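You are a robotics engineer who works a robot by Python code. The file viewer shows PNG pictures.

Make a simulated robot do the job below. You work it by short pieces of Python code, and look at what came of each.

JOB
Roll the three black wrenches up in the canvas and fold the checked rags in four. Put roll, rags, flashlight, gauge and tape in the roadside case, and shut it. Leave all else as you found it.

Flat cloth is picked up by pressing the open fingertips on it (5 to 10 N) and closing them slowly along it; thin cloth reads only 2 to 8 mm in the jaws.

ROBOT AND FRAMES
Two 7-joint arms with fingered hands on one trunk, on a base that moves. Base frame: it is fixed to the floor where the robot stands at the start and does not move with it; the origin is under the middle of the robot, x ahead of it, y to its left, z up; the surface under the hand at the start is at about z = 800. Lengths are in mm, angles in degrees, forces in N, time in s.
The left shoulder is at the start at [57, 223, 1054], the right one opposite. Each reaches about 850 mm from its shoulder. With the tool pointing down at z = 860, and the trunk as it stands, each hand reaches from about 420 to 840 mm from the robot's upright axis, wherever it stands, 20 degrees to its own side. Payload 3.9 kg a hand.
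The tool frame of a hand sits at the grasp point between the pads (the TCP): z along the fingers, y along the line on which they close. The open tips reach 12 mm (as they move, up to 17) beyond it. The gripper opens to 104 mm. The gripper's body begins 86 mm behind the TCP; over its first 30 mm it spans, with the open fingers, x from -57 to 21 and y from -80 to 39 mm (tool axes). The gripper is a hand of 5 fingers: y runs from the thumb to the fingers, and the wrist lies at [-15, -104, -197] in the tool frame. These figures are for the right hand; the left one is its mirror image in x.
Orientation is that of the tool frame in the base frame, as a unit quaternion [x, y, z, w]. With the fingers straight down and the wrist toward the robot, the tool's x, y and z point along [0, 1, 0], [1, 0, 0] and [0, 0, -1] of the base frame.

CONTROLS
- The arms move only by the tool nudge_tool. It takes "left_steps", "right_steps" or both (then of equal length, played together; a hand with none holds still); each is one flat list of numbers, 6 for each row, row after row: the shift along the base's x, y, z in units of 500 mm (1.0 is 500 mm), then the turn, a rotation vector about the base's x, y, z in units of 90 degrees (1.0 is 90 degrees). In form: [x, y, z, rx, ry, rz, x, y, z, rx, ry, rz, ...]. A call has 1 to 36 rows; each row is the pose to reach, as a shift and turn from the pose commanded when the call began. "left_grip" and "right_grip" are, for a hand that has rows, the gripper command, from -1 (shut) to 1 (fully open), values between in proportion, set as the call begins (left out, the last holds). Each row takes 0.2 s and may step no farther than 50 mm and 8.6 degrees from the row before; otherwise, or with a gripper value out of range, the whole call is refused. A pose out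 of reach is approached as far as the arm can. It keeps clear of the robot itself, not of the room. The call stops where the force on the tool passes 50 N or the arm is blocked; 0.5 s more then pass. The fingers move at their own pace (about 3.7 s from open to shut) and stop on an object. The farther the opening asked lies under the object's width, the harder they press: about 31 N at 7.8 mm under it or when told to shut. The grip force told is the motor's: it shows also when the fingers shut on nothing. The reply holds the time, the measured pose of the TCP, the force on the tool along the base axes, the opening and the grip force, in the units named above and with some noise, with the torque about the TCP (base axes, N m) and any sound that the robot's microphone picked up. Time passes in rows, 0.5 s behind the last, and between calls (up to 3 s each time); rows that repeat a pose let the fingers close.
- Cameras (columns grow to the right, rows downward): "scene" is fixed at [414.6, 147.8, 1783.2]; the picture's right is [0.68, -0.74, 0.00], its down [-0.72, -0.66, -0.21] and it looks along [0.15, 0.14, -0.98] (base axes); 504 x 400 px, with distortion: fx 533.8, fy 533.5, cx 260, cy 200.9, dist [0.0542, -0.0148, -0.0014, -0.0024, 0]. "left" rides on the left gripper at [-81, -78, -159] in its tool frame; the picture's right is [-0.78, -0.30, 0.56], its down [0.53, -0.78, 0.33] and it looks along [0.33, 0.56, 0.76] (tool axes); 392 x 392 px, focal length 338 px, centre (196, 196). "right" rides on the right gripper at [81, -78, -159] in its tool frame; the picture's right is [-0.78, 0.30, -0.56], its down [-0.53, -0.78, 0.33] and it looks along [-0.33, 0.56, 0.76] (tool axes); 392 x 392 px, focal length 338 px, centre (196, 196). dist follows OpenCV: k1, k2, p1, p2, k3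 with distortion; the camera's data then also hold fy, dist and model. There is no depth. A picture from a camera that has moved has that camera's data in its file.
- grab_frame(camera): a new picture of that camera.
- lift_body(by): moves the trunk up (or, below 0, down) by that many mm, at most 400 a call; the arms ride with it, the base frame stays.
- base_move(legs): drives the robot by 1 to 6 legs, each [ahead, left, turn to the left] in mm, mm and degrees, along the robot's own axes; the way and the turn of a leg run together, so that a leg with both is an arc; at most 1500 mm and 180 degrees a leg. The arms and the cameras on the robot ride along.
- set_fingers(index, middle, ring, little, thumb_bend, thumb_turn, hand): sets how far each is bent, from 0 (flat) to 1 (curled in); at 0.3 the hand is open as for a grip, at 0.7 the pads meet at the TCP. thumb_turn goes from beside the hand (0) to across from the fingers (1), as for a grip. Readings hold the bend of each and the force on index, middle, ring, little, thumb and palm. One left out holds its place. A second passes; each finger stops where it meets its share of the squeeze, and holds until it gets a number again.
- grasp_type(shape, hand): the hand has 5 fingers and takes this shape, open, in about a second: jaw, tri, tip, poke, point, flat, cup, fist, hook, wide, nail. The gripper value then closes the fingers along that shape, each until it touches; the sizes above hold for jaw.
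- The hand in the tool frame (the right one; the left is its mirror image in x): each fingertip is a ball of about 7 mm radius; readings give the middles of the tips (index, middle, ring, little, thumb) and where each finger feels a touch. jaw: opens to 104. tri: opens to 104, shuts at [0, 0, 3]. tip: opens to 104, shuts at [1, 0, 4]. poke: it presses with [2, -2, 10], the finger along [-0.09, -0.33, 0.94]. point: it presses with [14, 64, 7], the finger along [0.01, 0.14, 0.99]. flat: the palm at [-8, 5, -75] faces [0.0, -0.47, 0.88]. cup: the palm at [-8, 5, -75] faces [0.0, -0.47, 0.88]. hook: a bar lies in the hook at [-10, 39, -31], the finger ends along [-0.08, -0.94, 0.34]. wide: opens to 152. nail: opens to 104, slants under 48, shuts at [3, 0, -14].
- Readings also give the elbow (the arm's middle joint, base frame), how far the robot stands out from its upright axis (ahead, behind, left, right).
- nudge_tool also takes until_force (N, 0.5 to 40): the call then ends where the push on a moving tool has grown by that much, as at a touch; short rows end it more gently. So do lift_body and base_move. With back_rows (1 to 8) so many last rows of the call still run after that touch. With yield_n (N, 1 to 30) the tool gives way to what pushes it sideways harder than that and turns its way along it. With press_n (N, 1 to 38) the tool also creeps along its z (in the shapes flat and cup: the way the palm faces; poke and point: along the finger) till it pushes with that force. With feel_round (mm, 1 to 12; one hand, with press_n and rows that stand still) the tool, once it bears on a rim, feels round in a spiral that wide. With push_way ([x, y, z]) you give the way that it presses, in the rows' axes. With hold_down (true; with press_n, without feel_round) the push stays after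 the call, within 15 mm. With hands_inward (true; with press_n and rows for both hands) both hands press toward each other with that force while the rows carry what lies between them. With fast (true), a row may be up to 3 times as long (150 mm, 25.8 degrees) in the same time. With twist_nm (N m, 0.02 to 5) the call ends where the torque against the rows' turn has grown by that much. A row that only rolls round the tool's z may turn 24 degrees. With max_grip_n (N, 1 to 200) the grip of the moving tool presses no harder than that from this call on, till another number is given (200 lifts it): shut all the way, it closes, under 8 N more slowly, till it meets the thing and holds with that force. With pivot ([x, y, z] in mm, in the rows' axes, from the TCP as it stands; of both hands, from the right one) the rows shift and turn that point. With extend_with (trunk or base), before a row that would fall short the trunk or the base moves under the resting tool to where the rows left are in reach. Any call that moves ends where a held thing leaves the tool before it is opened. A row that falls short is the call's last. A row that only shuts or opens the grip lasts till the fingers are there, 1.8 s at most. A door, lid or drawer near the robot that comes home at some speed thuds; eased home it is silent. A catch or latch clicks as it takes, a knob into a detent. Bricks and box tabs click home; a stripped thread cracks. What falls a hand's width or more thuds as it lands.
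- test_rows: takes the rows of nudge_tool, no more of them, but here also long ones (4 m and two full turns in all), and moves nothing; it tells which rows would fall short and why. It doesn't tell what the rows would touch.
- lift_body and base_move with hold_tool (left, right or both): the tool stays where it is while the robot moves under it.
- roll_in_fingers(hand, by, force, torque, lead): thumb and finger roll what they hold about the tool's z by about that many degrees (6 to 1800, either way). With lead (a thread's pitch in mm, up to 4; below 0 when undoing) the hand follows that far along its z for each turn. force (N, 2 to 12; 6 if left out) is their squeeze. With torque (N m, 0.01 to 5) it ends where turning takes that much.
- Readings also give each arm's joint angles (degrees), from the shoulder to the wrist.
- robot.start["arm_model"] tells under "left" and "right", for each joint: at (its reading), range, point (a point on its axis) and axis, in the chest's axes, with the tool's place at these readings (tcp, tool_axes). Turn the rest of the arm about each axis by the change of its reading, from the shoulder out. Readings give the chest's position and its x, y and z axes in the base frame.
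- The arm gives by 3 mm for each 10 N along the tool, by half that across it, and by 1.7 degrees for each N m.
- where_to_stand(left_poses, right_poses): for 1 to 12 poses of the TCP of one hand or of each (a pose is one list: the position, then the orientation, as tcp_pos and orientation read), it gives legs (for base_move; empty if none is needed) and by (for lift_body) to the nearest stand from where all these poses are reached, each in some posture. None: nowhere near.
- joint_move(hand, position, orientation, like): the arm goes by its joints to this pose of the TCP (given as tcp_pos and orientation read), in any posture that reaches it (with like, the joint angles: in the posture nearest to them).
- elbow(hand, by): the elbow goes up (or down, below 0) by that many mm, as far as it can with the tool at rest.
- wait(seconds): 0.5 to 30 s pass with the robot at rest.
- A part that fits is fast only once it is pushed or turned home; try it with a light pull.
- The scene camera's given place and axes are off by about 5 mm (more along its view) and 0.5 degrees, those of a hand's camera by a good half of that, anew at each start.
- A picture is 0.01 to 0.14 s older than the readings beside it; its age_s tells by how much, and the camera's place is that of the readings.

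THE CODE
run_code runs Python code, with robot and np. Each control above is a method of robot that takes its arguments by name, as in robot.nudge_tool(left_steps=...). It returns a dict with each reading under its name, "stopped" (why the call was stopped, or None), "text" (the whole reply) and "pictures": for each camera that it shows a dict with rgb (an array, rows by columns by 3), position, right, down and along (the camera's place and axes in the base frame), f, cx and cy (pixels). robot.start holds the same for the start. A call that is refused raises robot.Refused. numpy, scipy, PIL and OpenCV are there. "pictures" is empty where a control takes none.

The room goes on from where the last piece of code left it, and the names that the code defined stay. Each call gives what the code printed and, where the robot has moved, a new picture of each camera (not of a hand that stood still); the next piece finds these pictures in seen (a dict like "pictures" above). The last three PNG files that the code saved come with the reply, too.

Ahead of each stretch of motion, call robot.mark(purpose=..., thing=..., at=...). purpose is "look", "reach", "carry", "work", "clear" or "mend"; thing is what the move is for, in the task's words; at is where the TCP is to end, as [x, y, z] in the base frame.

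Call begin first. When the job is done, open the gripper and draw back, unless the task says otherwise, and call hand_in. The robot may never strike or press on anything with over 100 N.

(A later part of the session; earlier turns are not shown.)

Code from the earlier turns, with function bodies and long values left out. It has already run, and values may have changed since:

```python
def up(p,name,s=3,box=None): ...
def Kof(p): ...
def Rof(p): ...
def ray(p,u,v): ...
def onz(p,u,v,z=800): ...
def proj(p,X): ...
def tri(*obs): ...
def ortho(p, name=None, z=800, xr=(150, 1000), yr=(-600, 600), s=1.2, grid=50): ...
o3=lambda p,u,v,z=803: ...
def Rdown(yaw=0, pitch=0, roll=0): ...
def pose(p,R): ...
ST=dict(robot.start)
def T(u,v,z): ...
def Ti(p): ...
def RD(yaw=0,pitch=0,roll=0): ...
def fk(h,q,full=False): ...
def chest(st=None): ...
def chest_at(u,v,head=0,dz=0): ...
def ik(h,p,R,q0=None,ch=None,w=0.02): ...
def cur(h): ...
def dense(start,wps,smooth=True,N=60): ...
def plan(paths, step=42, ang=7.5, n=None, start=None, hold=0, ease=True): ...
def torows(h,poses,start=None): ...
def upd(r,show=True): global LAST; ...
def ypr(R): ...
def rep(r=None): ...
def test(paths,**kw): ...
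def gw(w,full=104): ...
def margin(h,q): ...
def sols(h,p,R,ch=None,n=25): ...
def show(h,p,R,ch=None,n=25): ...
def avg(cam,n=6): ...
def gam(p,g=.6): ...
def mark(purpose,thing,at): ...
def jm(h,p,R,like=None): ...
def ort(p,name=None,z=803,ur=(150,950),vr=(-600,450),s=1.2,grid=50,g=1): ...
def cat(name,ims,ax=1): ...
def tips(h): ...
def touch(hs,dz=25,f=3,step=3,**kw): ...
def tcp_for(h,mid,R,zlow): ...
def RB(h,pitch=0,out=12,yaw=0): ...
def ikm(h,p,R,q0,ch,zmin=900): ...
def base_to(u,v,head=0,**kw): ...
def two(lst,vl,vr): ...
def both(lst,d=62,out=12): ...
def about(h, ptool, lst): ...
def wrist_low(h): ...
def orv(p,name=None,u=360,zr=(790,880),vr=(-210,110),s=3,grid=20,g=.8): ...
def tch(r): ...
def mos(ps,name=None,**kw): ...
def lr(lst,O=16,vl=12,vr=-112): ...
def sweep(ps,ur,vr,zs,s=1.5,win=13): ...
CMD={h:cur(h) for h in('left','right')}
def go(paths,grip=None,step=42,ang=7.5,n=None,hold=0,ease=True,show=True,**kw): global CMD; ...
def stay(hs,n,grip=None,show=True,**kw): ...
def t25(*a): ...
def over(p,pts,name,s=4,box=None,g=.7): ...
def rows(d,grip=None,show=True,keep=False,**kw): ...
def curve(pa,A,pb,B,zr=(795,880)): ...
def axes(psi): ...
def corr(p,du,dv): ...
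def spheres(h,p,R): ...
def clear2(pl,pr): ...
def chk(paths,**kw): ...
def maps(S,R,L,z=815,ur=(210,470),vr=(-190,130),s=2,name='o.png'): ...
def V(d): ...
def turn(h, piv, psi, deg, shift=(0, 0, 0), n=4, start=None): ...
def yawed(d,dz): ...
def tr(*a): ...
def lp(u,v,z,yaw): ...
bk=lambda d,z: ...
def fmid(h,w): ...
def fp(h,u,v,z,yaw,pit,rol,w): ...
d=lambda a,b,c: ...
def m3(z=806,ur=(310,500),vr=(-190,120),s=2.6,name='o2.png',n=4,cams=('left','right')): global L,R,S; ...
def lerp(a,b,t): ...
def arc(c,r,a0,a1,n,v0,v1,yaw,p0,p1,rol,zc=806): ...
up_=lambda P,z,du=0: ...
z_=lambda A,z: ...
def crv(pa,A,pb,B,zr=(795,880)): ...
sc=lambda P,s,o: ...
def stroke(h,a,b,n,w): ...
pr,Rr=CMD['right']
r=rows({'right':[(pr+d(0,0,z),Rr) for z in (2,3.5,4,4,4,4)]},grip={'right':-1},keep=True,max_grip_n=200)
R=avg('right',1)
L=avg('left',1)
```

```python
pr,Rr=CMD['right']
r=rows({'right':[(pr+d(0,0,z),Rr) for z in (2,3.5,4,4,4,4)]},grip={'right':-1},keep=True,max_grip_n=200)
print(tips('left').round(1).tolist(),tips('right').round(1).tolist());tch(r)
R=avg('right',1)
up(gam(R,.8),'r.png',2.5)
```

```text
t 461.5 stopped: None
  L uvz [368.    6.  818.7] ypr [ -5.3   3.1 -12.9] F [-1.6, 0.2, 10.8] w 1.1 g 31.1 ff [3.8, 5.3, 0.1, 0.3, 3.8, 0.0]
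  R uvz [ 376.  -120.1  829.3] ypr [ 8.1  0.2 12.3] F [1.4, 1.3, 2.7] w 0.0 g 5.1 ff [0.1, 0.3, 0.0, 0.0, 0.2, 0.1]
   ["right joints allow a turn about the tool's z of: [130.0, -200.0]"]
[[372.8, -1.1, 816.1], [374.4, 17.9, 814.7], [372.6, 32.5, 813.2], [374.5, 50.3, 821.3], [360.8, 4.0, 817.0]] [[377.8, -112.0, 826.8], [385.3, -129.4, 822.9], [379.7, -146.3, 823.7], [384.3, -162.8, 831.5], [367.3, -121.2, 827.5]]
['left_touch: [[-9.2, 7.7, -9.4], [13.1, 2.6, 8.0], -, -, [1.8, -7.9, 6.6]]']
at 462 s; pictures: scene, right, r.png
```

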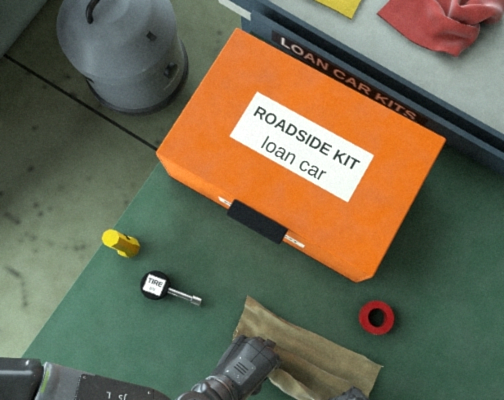

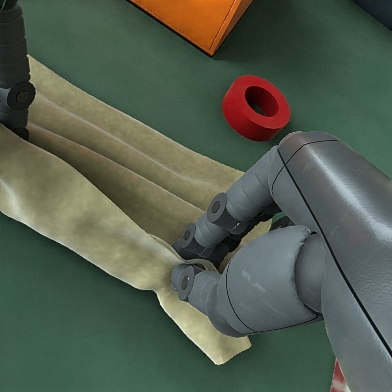

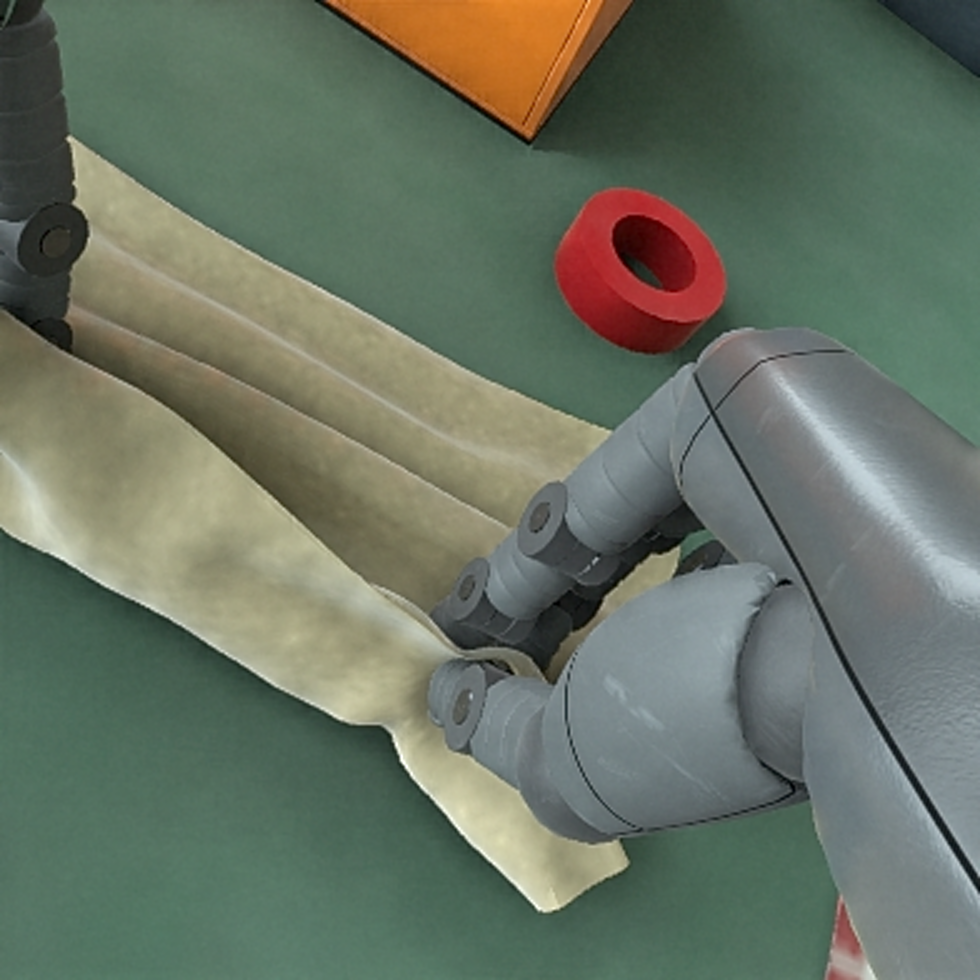

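```python
r=stay('right',4,-0.99,max_grip_n=32)
print(ST['right_gripper_force'],ST['right_width'],ST['right_bend']);print(r['text'][-700:])
```

```text
t 462.5 stopped: None
  L uvz [368.    5.9 818.7] ypr [ -5.2   2.9 -12.9] F [-1.7, 0.0, 10.8] w 1.1 g 30.6 ff [4.0, 5.2, 0.0, 0.2, 3.7, 0.1]
  R uvz [ 376.  -120.1  829.4] ypr [ 8.1  0.2 12.3] F [1.3, 1.4, 3.1] w 0.0 g 5.0 ff [0.0, 0.2, 0.0, 0.0, 0.2, 0.0]
   ["right joints allow a turn about the tool's z of: [130.0, -200.0]"]
5.0 0.0 [0.7, 0.69, 0.72, 0.72, 0.69, 1.0]
right_width: 0.0
right_gripper_force: 5.0
right_shape: jaw
right_bend: [0.7, 0.69, 0.72, 0.72, 0.69, 1.0]
right_finger forces: [0.0, 0.2, 0.0, 0.0, 0.2, 0.0]
right_fingertips: [[7.0, 2.9, 4.1], [-11.7, 7.9, 4.0], [-28.7, -1.4, 0.3], [-41.4, 0.9, -12.1], [0.1, -8.6, 3.4]]
right_joint angles: [99.6, 39.4, -97.7, 110.1, 55.2, -58.7, 78.0]
right_elbow: [242.0, -431.0, 1057.0]
right joints allow a turn about the tool's z of: [130.0, -200.0]
trunk travel left (down, up): [-182.0, 210.0]
robot x, y, heading: [-148.6, -78.5, 10.2]
stands out: [590.0, 420.0, 460.0, 480.0]
chest position: [-131.1, -75.7, 1063.3]
chest axes: [[0.9718, 0.1748, -0.1584], [-0.177, 0.9842, 0.0001], [0.156, 0.0279, 0.9874]]
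at 463 s; pictures: scene
```

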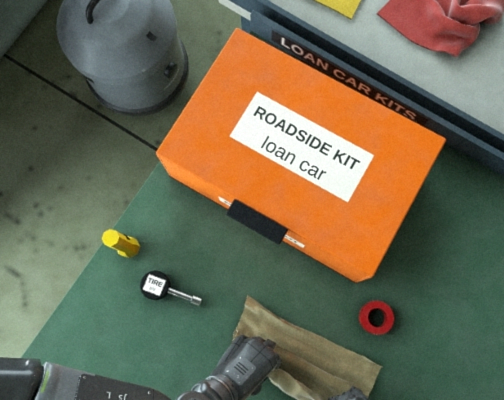

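```python
mark('mend','canvas roll',cur('right')[0])
r=stay('right',3,gw(15),max_grip_n=200,show=False)
print(ST['right_gripper_force'],ST['right_width'])
r=stay('right',6,-1,max_grip_n=200)
print(tips('right').round(1).tolist());tch(r)
R=avg('right',1)
up(gam(R,.8),'r.png',2.5)
```

```text
0.1 16.4
t 466.5 stopped: None
  L uvz [367.9   6.  818.6] ypr [ -5.3   3.  -13. ] F [-1.9, 0.8, 10.8] w 1.1 g 30.8 ff [4.8, 6.9, 0.0, 0.4, 4.3, 0.1]
  R uvz [ 376.8 -120.1  830.9] ypr [ 8.1  0.4 12.2] F [2.2, -0.6, 4.8] w 0.0 g 30.6 ff [0.0, 0.2, 0.0, 0.1, 0.4, 0.0]
   ["right joints allow a turn about the tool's z of: [130.0, -200.0]"]
[[380.8, -111.1, 827.4], [385.2, -128.0, 825.1], [380.7, -147.2, 824.6], [384.7, -163.6, 833.8], [373.9, -119.7, 827.9]]
['left_touch: [[-9.2, 6.9, -8.5], [12.0, 2.5, 7.5], -, [47.4, 5.3, -36.5], [3.1, -8.2, 6.9]]', 'right_touch: [-, -, -, -, [-2.6, -0.7, 9.6]]']
at 467 s; pictures: scene, r.png
```

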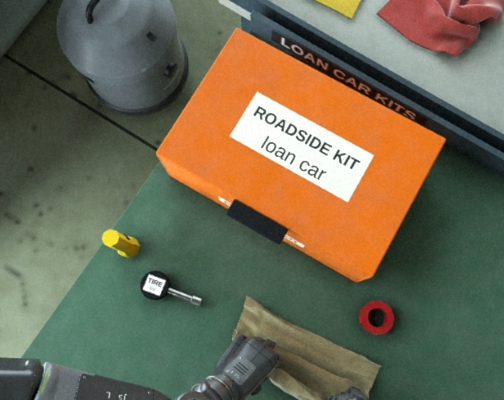

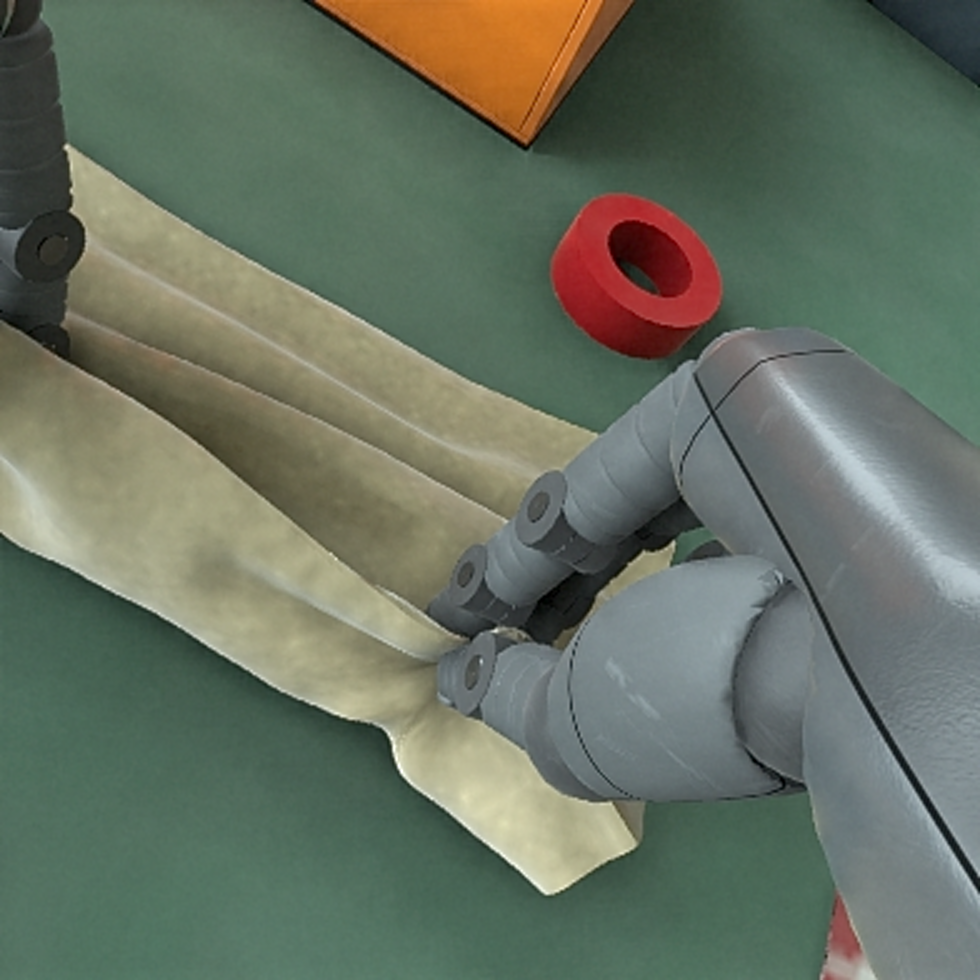

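```python
mark('work','canvas roll',T(400,-120,840))
pl_,Rl_=cur('left');pr,Rr=cur('right')
CMD['left']=(pl_-[0,0,3.2],Rl_);CMD['right']=(pr-[0,0,1.4],Rr)
r=rows({'left':[(pl_+d(0,0,z),Rl_) for z in (1,6,12,19,26,30,30,30)],'right':[(pr+d(0,0,z),Rr) for z in (4,11,18,26,33,37,37,37)]},keep=True)
print(ST['left_mean force'],ST['right_mean force'],ST['left_wrist_torque'],ST['right_wrist_torque']);tch(r)
R=avg('right',1);L=avg('left',2);S=avg('scene',2)
up(gam(R,.8),'r.png',2.5);up(gam(L,.8),'l.png',2.5);up(gam(S,.7),'s.png',4,(190,270,420,400))
```

```text
t 468.2 stopped: None
  L uvz [368.1   6.8 846.1] ypr [ -4.8   2.9 -12.7] F [0.1, -0.5, -3.5] w 0.2 g 30.8 ff [4.7, 0.0, 0.0, 0.0, 0.9, 0.0]
  R uvz [ 376.1 -119.4  866.2] ypr [ 8.   0.1 12.2] F [-0.4, 1.6, -0.7] w 0.0 g 31.5 ff [0.1, 0.0, 0.0, 0.0, 0.0, 0.1]
   ["left joints allow a turn about the tool's z of: [40.0, -140.0]", "right joints allow a turn about the tool's z of: [130.0, -200.0]"]
[0.08, -0.67, -3.3] [-0.35, 1.69, -0.65] [-0.09, -0.08, -0.07] [0.03, 0.01, -0.02]
['left_touch: [[-8.3, 9.3, -7.7], -, -, -, [-4.0, -3.1, -9.5]]']
at 470 s; pictures: scene, right, left, r.png, l.png, s.png
```

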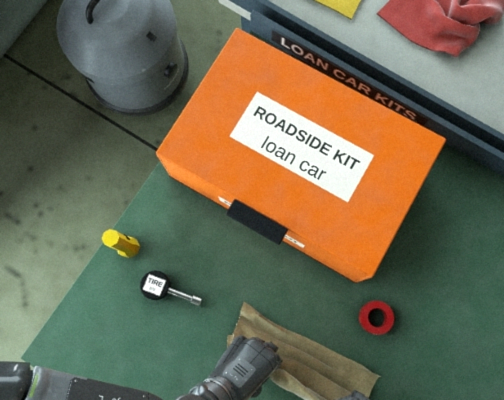

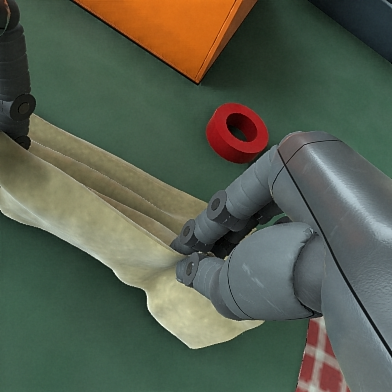

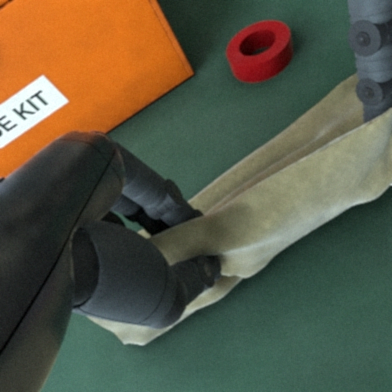

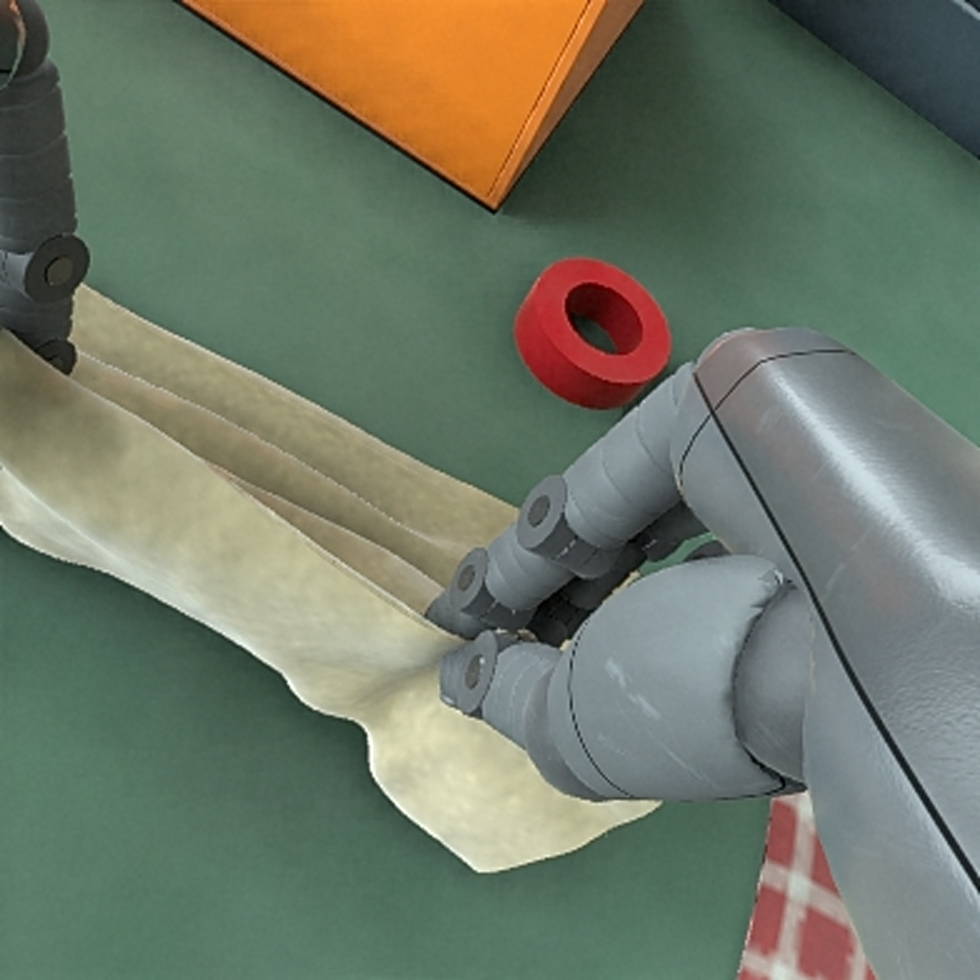

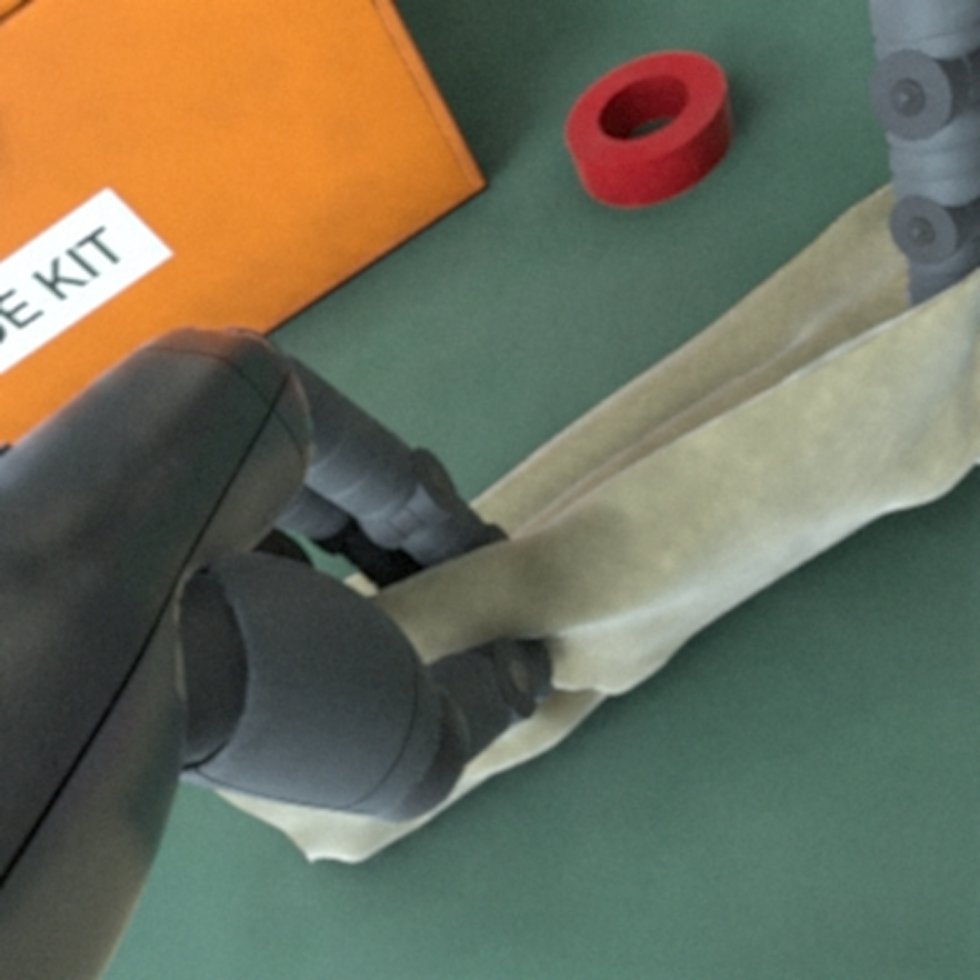

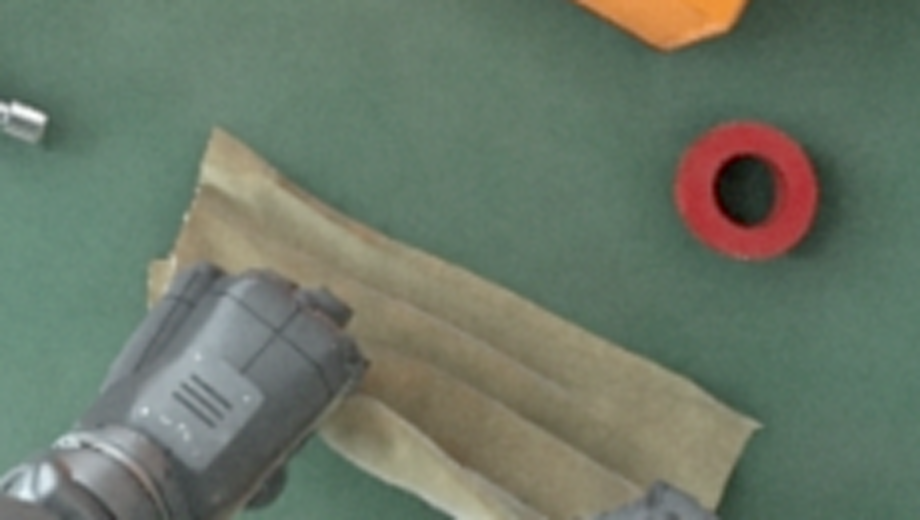

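```python
pl_,Rl_=CMD['left'];pr,Rr=CMD['right']
k=[(-2,6),(-6,15),(-12,26),(-18,37),(-24,47),(-28,55),(-30,58),(-30,58),(-30,58)]
r=rows({'left':[(pl_+d(a,0,z),Rl_) for a,z in k],'right':[(pr+d(a,1.5*z/58,z*1.05),Rr) for a,z in k]},keep=True)
print(ST['left_mean force'],ST['right_mean force'],ST['left_wrist_torque'],ST['right_wrist_torque']);tch(r)
R=avg('right',1);L=avg('left',2);S=avg('scene',2)
up(gam(R,.8),'r.png',2.5);up(gam(L,.8),'l.png',2.5);up(gam(S,.7),'s.png',4,(170,270,400,400))
```

```text
t 472.8 stopped: None
  L uvz [338.3   7.  904.5] ypr [ -4.7   2.8 -12.7] F [-0.4, -0.1, -3.3] w 0.2 g 31.2 ff [3.2, 0.1, 0.0, 0.0, 1.7, 0.0]
  R uvz [ 346.3 -118.3  926.9] ypr [ 8.   0.1 12.2] F [0.0, 0.7, -0.4] w 0.0 g 30.9 ff [0.0, 0.0, 0.0, 0.0, 0.1, 0.0]
   ["left joints allow a turn about the tool's z of: [30.0, -140.0]", "right joints allow a turn about the tool's z of: [150.0, -210.0]"]
[-0.28, -0.09, -3.26] [-0.23, 1.17, -0.55] [-0.07, -0.1, -0.09] [0.02, 0.01, -0.02]
['left_touch: [[-8.2, 8.0, -8.1], -, -, -, [-5.0, -1.4, -4.7]]']
at 474 s; pictures: scene, right, left, r.png, l.png, s.png
```

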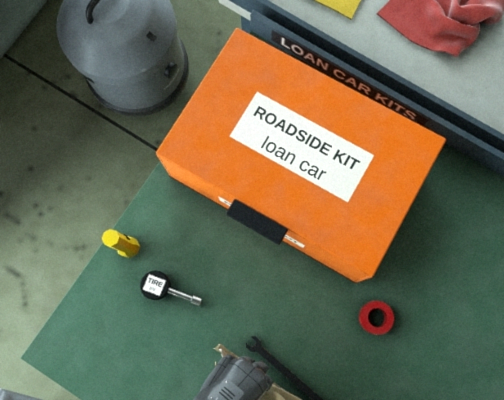

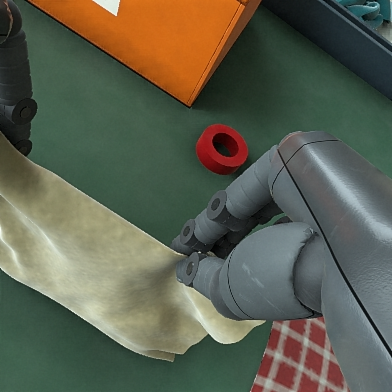

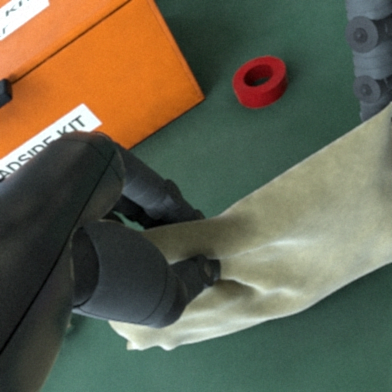

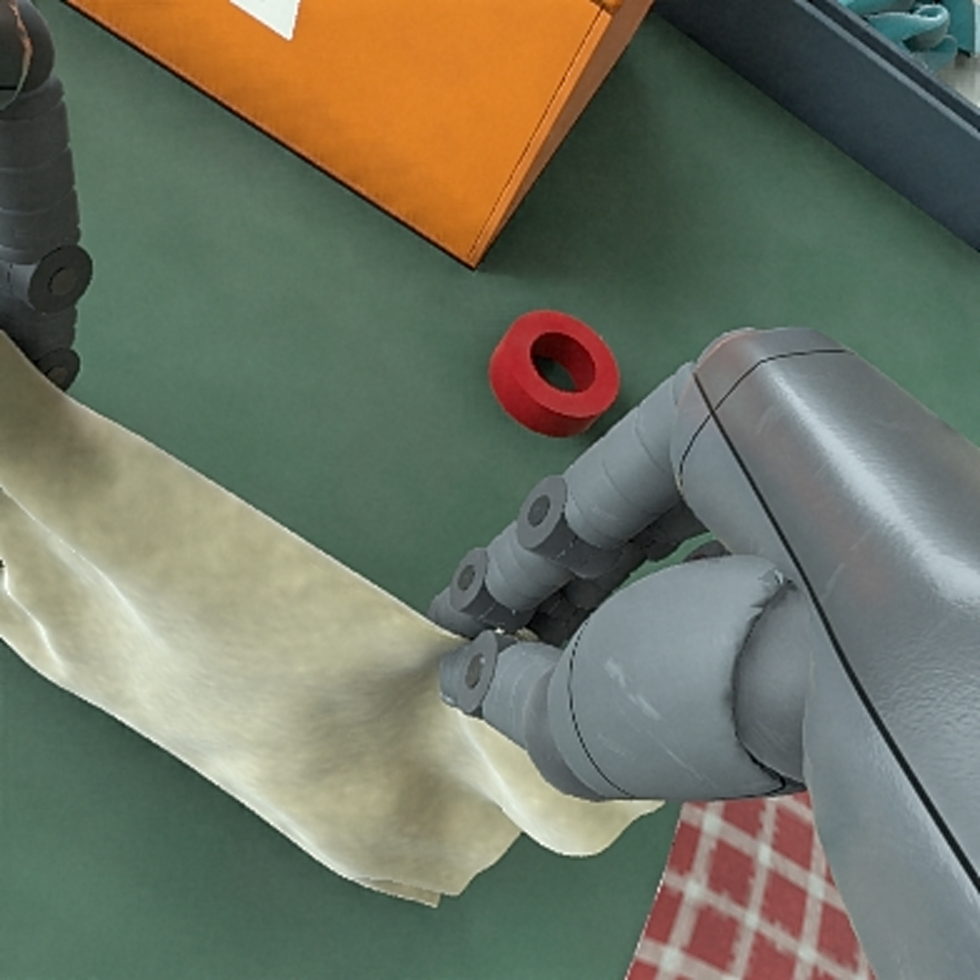

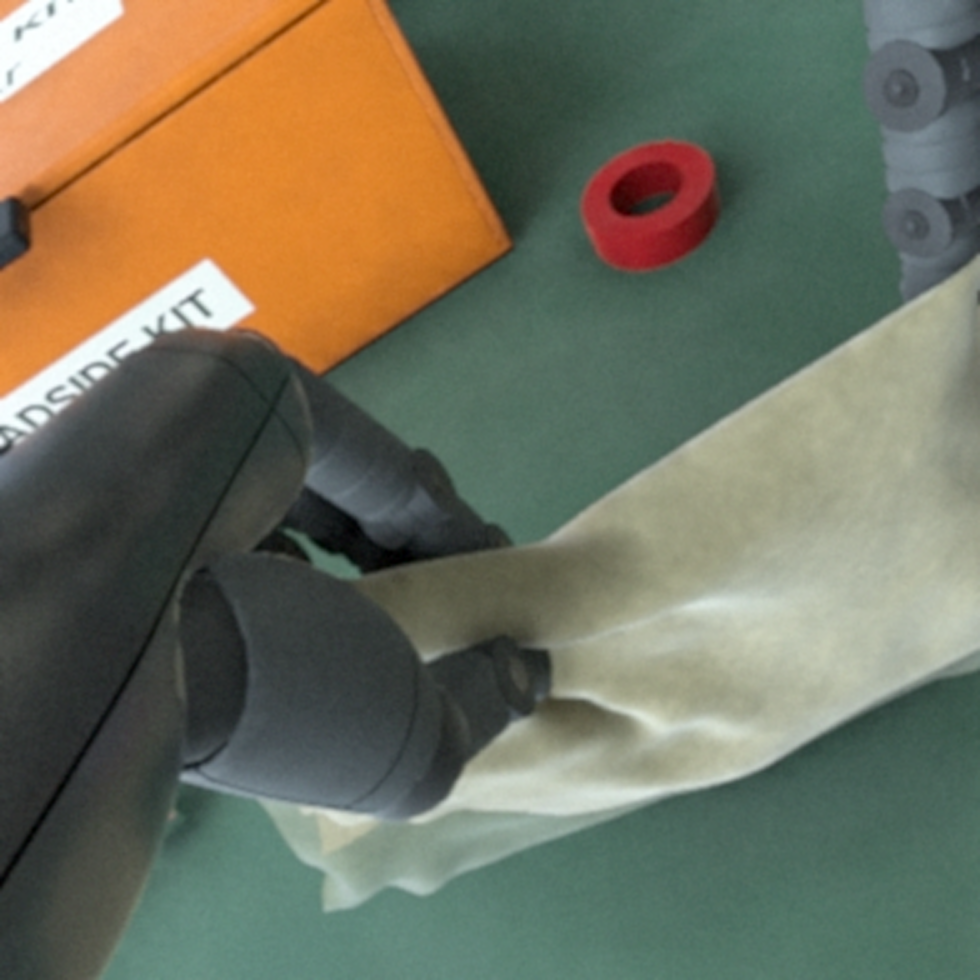

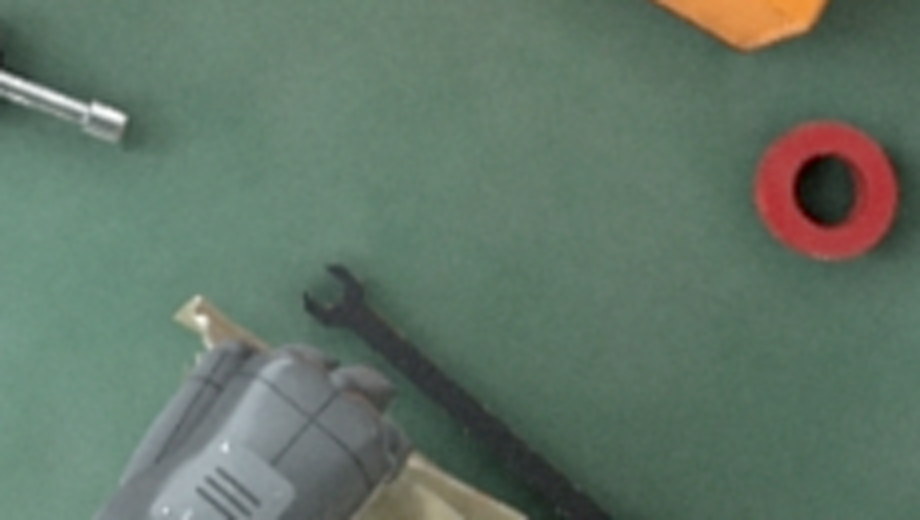

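```python
R73,L73,S73=avg('right',4),avg('left',5),avg('scene',6)
up(gam(R73,.8),'r.png',2.5);up(gam(L73,.8),'l.png',2.5);up(gam(S73,.7),'s.png',5,(180,300,380,400))
```

```text
at 481 s; pictures: r.png, l.png, s.png
```

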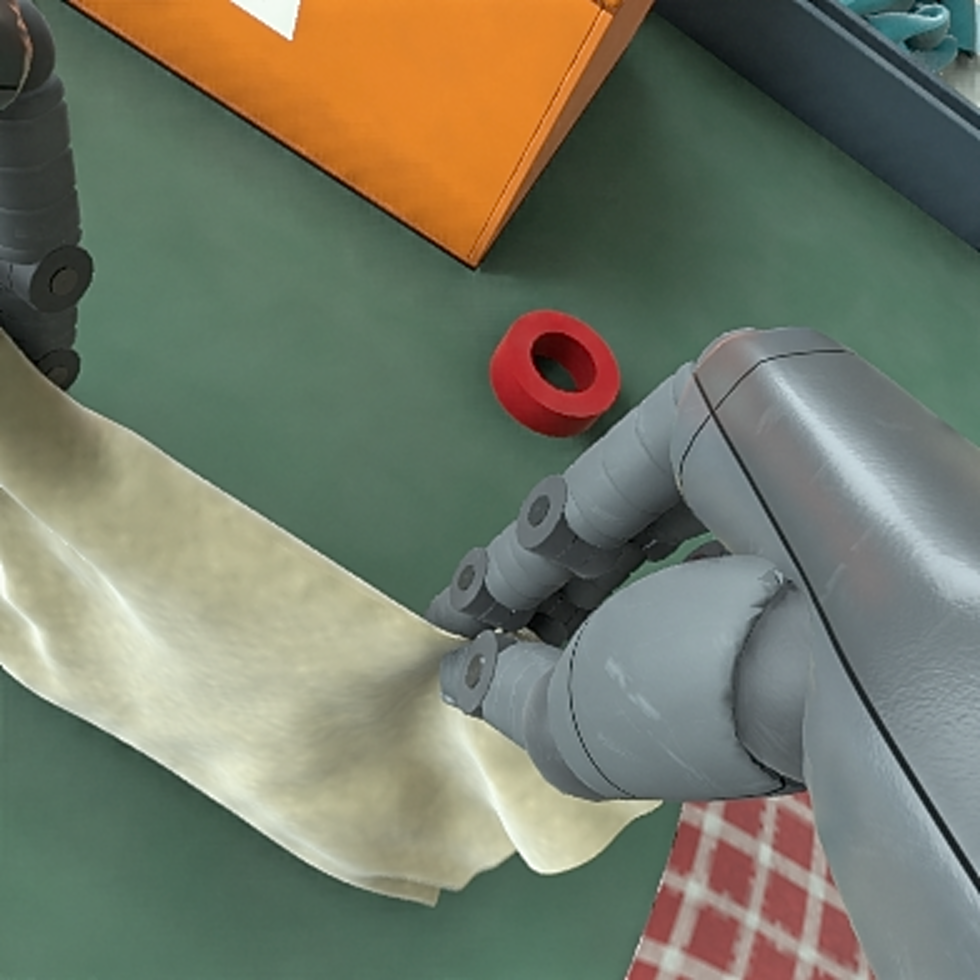

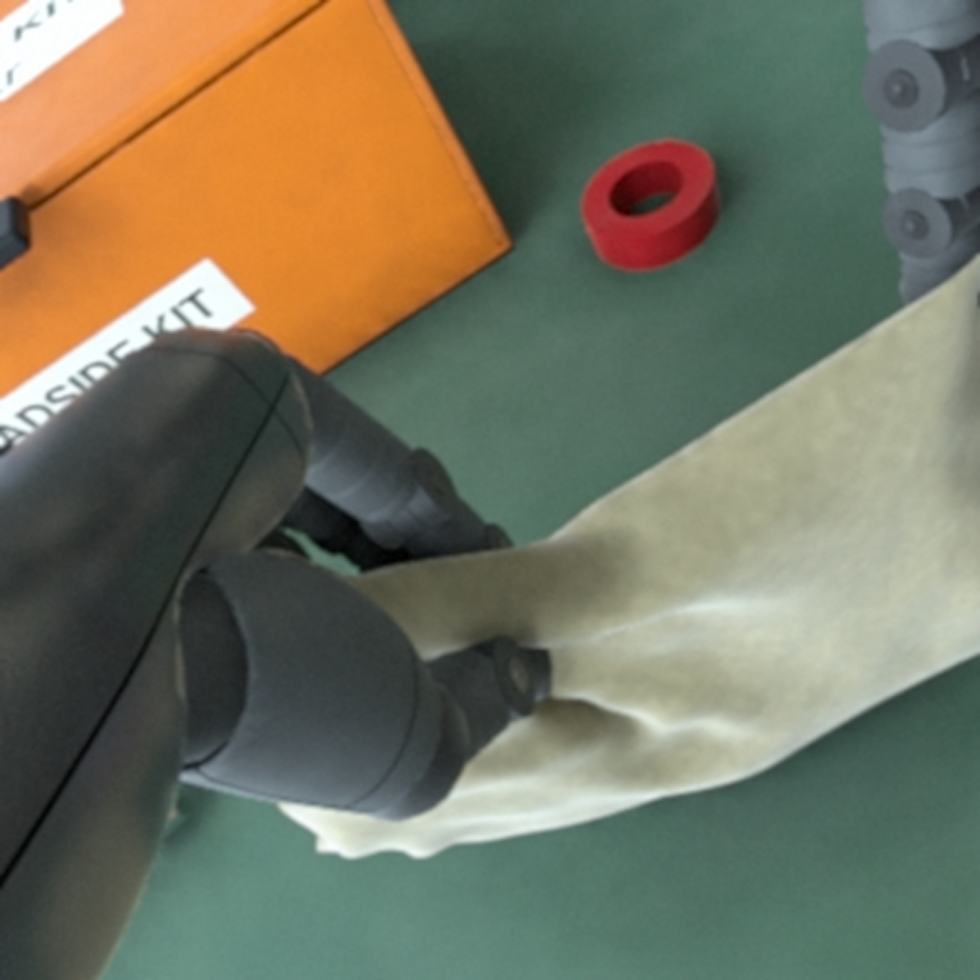

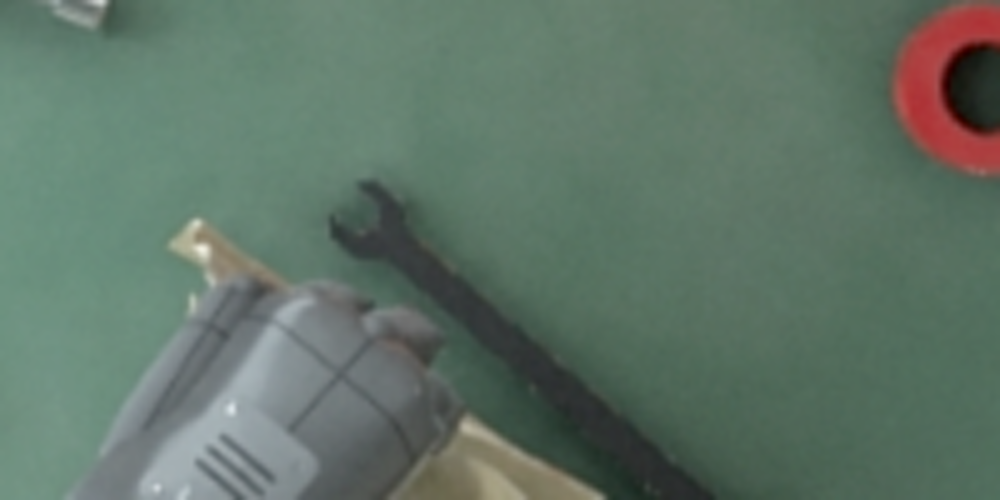

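```python
Sc=corr(S73,5,-8)
for x,y in ((362,182),(332,222),(385,230),(540,375),(690,495)): print(Ti(onz(Sc,180+x/5-.4,300+y/5-.4,804)).round(1))
way=[(305,928,0),(235,940,-6),(190,936,-10),(184,926,-10),(215,918,-10),(250,898,-12),(280,870,-15),(302,843,-19),(314,826,-22)]
PL=[(T(u,7,z),RD(-4.7,p+2,-12.7)) for u,z,p in way];PR=[(T(u+6,-117,z+21),RD(8,p,12.2)) for u,z,p in way]
chk({'left':PL,'right':PR},step=22)
```

```text
[398.5  54.  804. ]
[381.3  55.7 804. ]
[389.   38.3 804. ]
[376.8 -33.6 804. ]
[371.1 -98.1 804. ]
cam/body clearance [(8, 101), (6, 101), (5, 100), (5, 99), (5, 99), (5, 98), (5, 97), (4, 97), (4, 97), (4, 97), (4, 96), (4, 96), (3, 95), (2, 94), (1, 93), (0, 92), (-1, 92)]
17 rows: every row is in reach
at 485 s; pictures: scene
```

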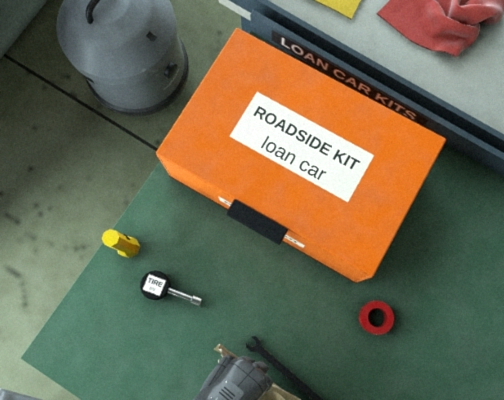

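```python
PL=[(T(u,7,z),RD(-4.7,p+4,-12.9)) for u,z,p in way];PR=[(T(u+7,-117,z+21),RD(8,p-3,14)) for u,z,p in way]
pl=plan({'left':PL,'right':PR},step=20)
cl=[clear2(a,b)[0] for a,b in zip(pl['left'],pl['right'])];print(cl)
assert min(cl)>=6
mark('mend','canvas',PL[-1][0])
r=go({'left':PL,'right':PR},step=20,hold=1)
print(ST['left_ft_force'],ST['right_ft_force']);tch(r)
m3(z=806,cams=('scene','left','right'),s=1.8,ur=(150,420),n=2)
up(gam(R,.8),'r.png',2.5);up(gam(L,.8),'l.png',2.5)
```

```text
[11, 16, 18, 18, 17, 17, 17, 16, 16, 16, 16, 16, 15, 15, 14, 13, 11, 11]
t 489.4 stopped: None
  L uvz [313.8   7.2 826.5] ypr [ -4.8 -18.  -13.6] F [-0.3, 1.1, -1.1] w 0.0 g 31.3 ff [1.8, 0.0, 0.0, 0.4, 2.6, 0.0]
  R uvz [ 320.5 -116.8  846.7] ypr [  7.8 -24.9  14.1] F [-0.1, 0.0, -0.2] w 0.0 g 31.0 ff [0.0, 0.0, 0.0, 0.1, 0.1, 0.0]
   ["left joints allow a turn about the tool's z of: [190.0, -150.0]", "right joints allow a turn about the tool's z of: [130.0, -130.0]"]
[-0.3, 1.1, -1.1] [-0.1, 0.0, -0.2]
['left_touch: [[-8.1, 7.7, -7.7], -, -, [44.6, 8.4, -41.1], [-4.0, -2.1, -6.7]]']
at 491 s; pictures: scene, right, left, o2.png, r.png, l.png
```

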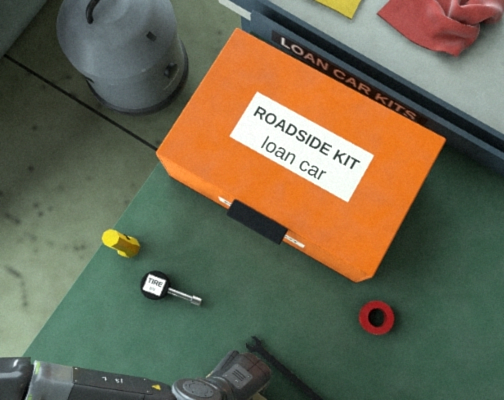

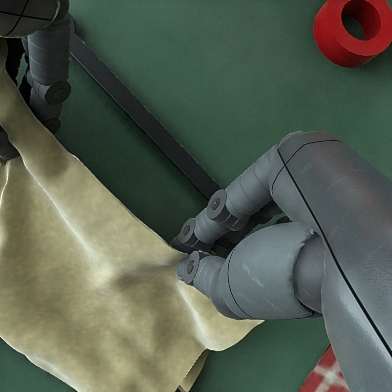

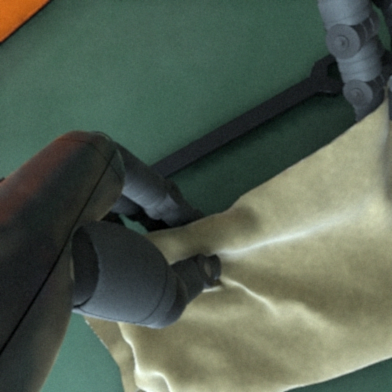

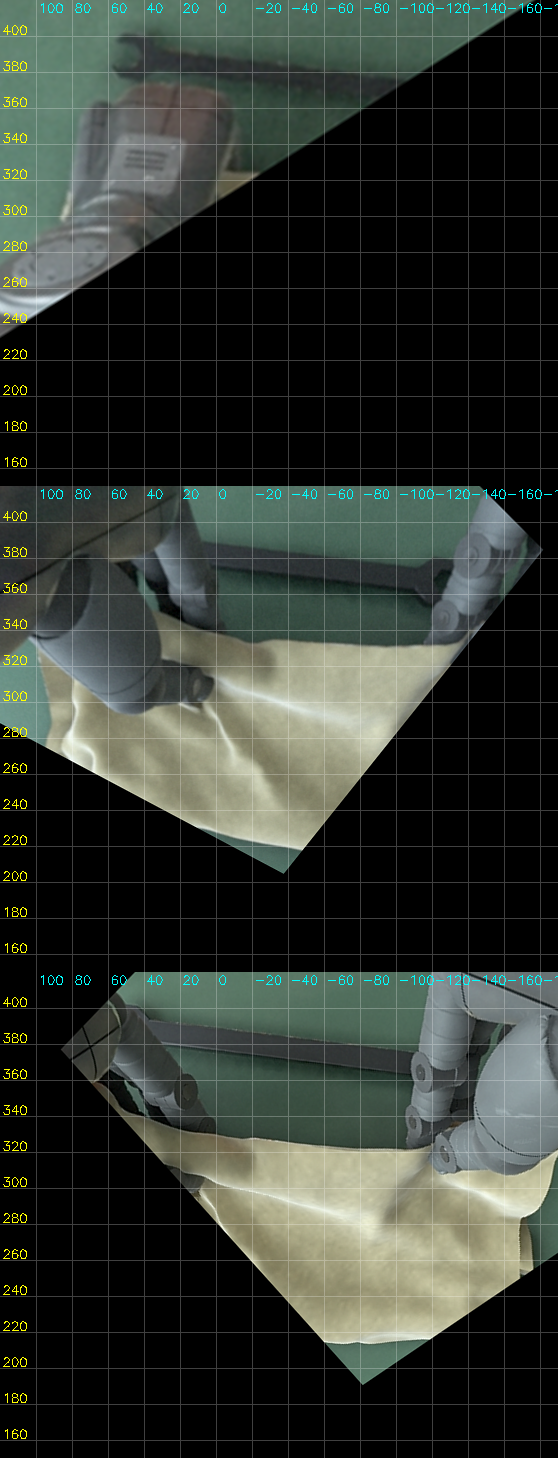

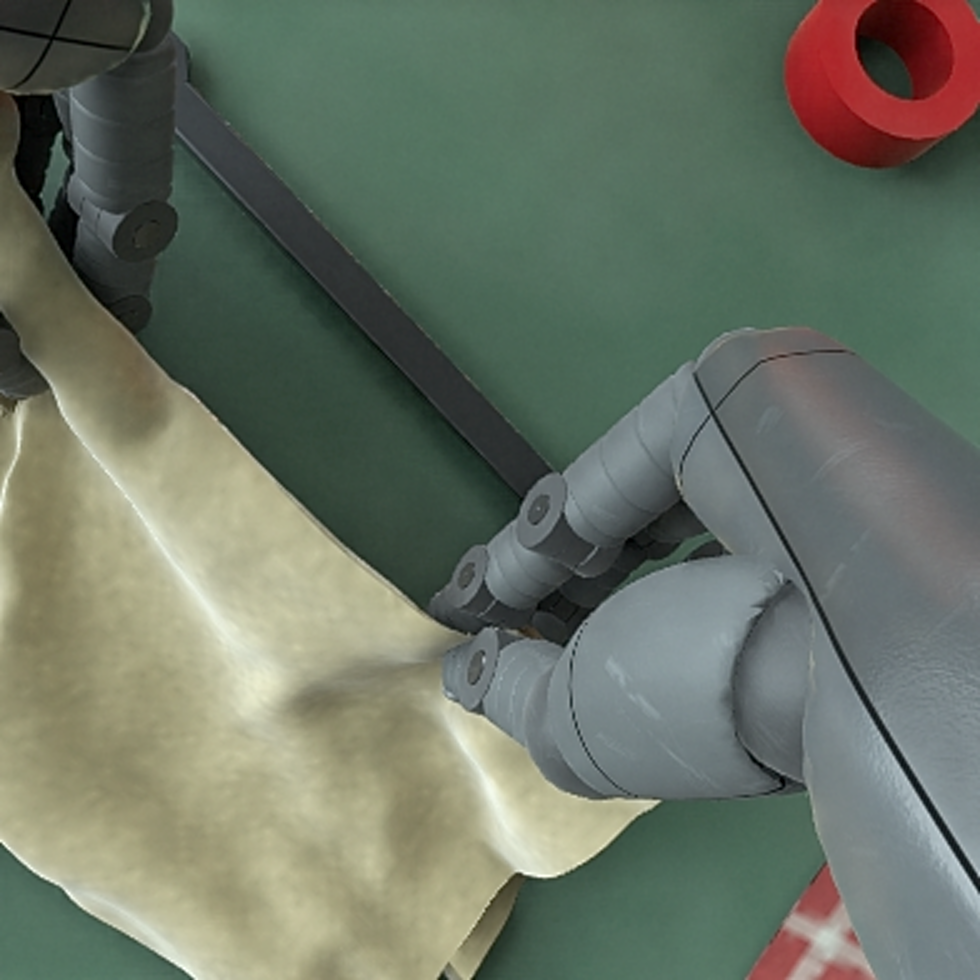

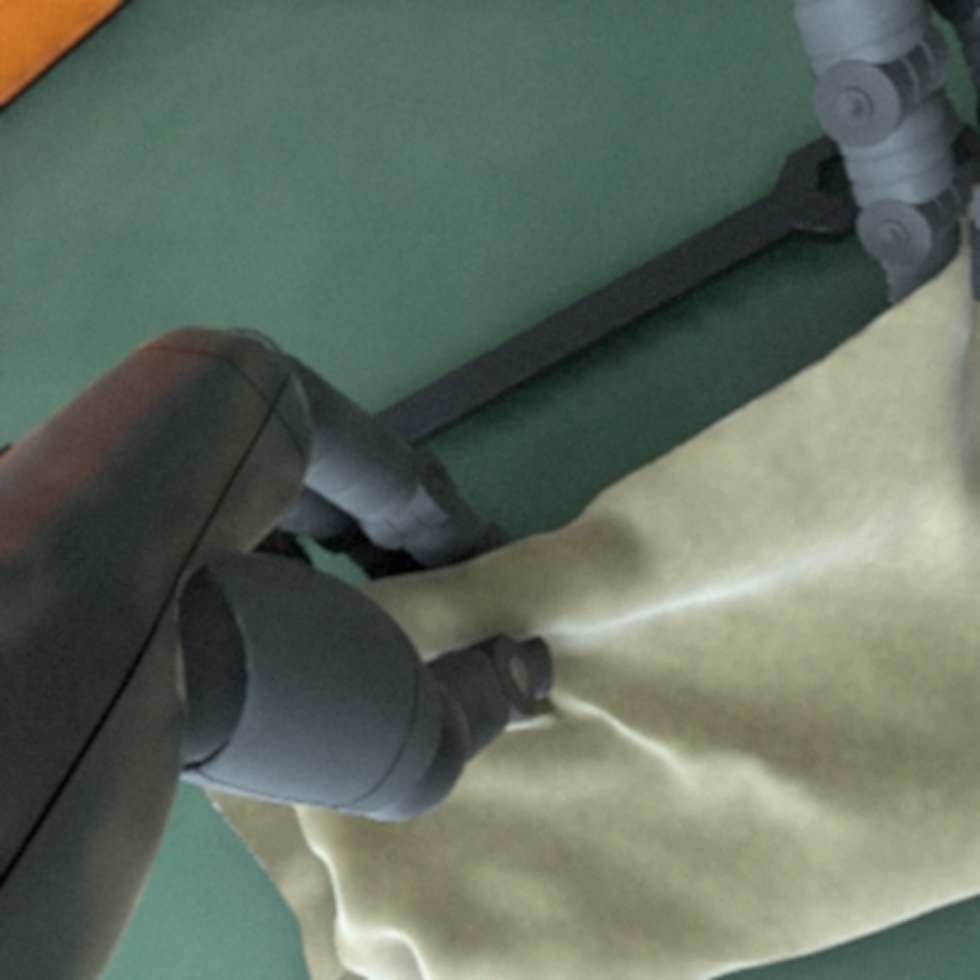

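```python
pl_,Rl_=cur('left');pr,Rr=cur('right')
r=rows({'left':[(pl_+d(a,0,z),Rl_) for a,z in ((3,-4),(5,-8),(6,-10))],'right':[(pr+d(a,-2,z),Rr) for a,z in ((5,-8),(10,-17),(13,-24))]},show=False)
print(ST['left_ft_force'],ST['right_ft_force'])
pl_,Rl_=CMD['left'];pr,Rr=CMD['right']
r=rows({'left':[(pl_+d(0,0,z),Rl_) for z in (1,3,5,7,9,12,15)],'right':[(pr+d(0,-z*.5,z),Rr) for z in (1,3,5,7,9,12,15)]},grip={'left':gw(50),'right':gw(44)},keep=True,show=False)
print(ST['left_ft_force'],ST['right_ft_force'])
paths={'left':[(pl_+d(0,3,50),Rl_),(T(262,62,900),RD(-3,-14,-7))],'right':[(pr+d(0,-14,45),Rr),(T(270,-150,900),RD(4,-16,7))]}
r=go(paths,step=28)
m3(z=806,cams=('scene','left','right'),s=1.8,ur=(150,420),n=4)
up(gam(R,.8),'r.png',2.5);up(gam(L,.8),'l.png',2.5)
```

```text
[-0.6, 1.0, -0.5] [-0.2, 0.3, 0.1]
[-0.1, 1.2, -0.2] [-0.2, 0.0, -0.2]
t 495.3 stopped: None
  L uvz [262.1  62.  899.4] ypr [ -2.8 -14.2  -7.1] F [-0.1, 1.0, -0.2] w 50.8 g 0.1 ff [0.1, 0.1, 0.0, 0.1, 0.0, 0.0]
  R uvz [ 270.2 -149.6  900.6] ypr [  4.1 -16.1   6.9] F [0.3, 0.3, 0.1] w 45.4 g 0.2 ff [0.1, 0.0, 0.0, 0.1, 0.0, 0.0]
   ["left joints allow a turn about the tool's z of: [220.0, -140.0]", "right joints allow a turn about the tool's z of: [140.0, -210.0]"]
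at 495 s; pictures: scene, right, left, o2.png, r.png, l.png
```

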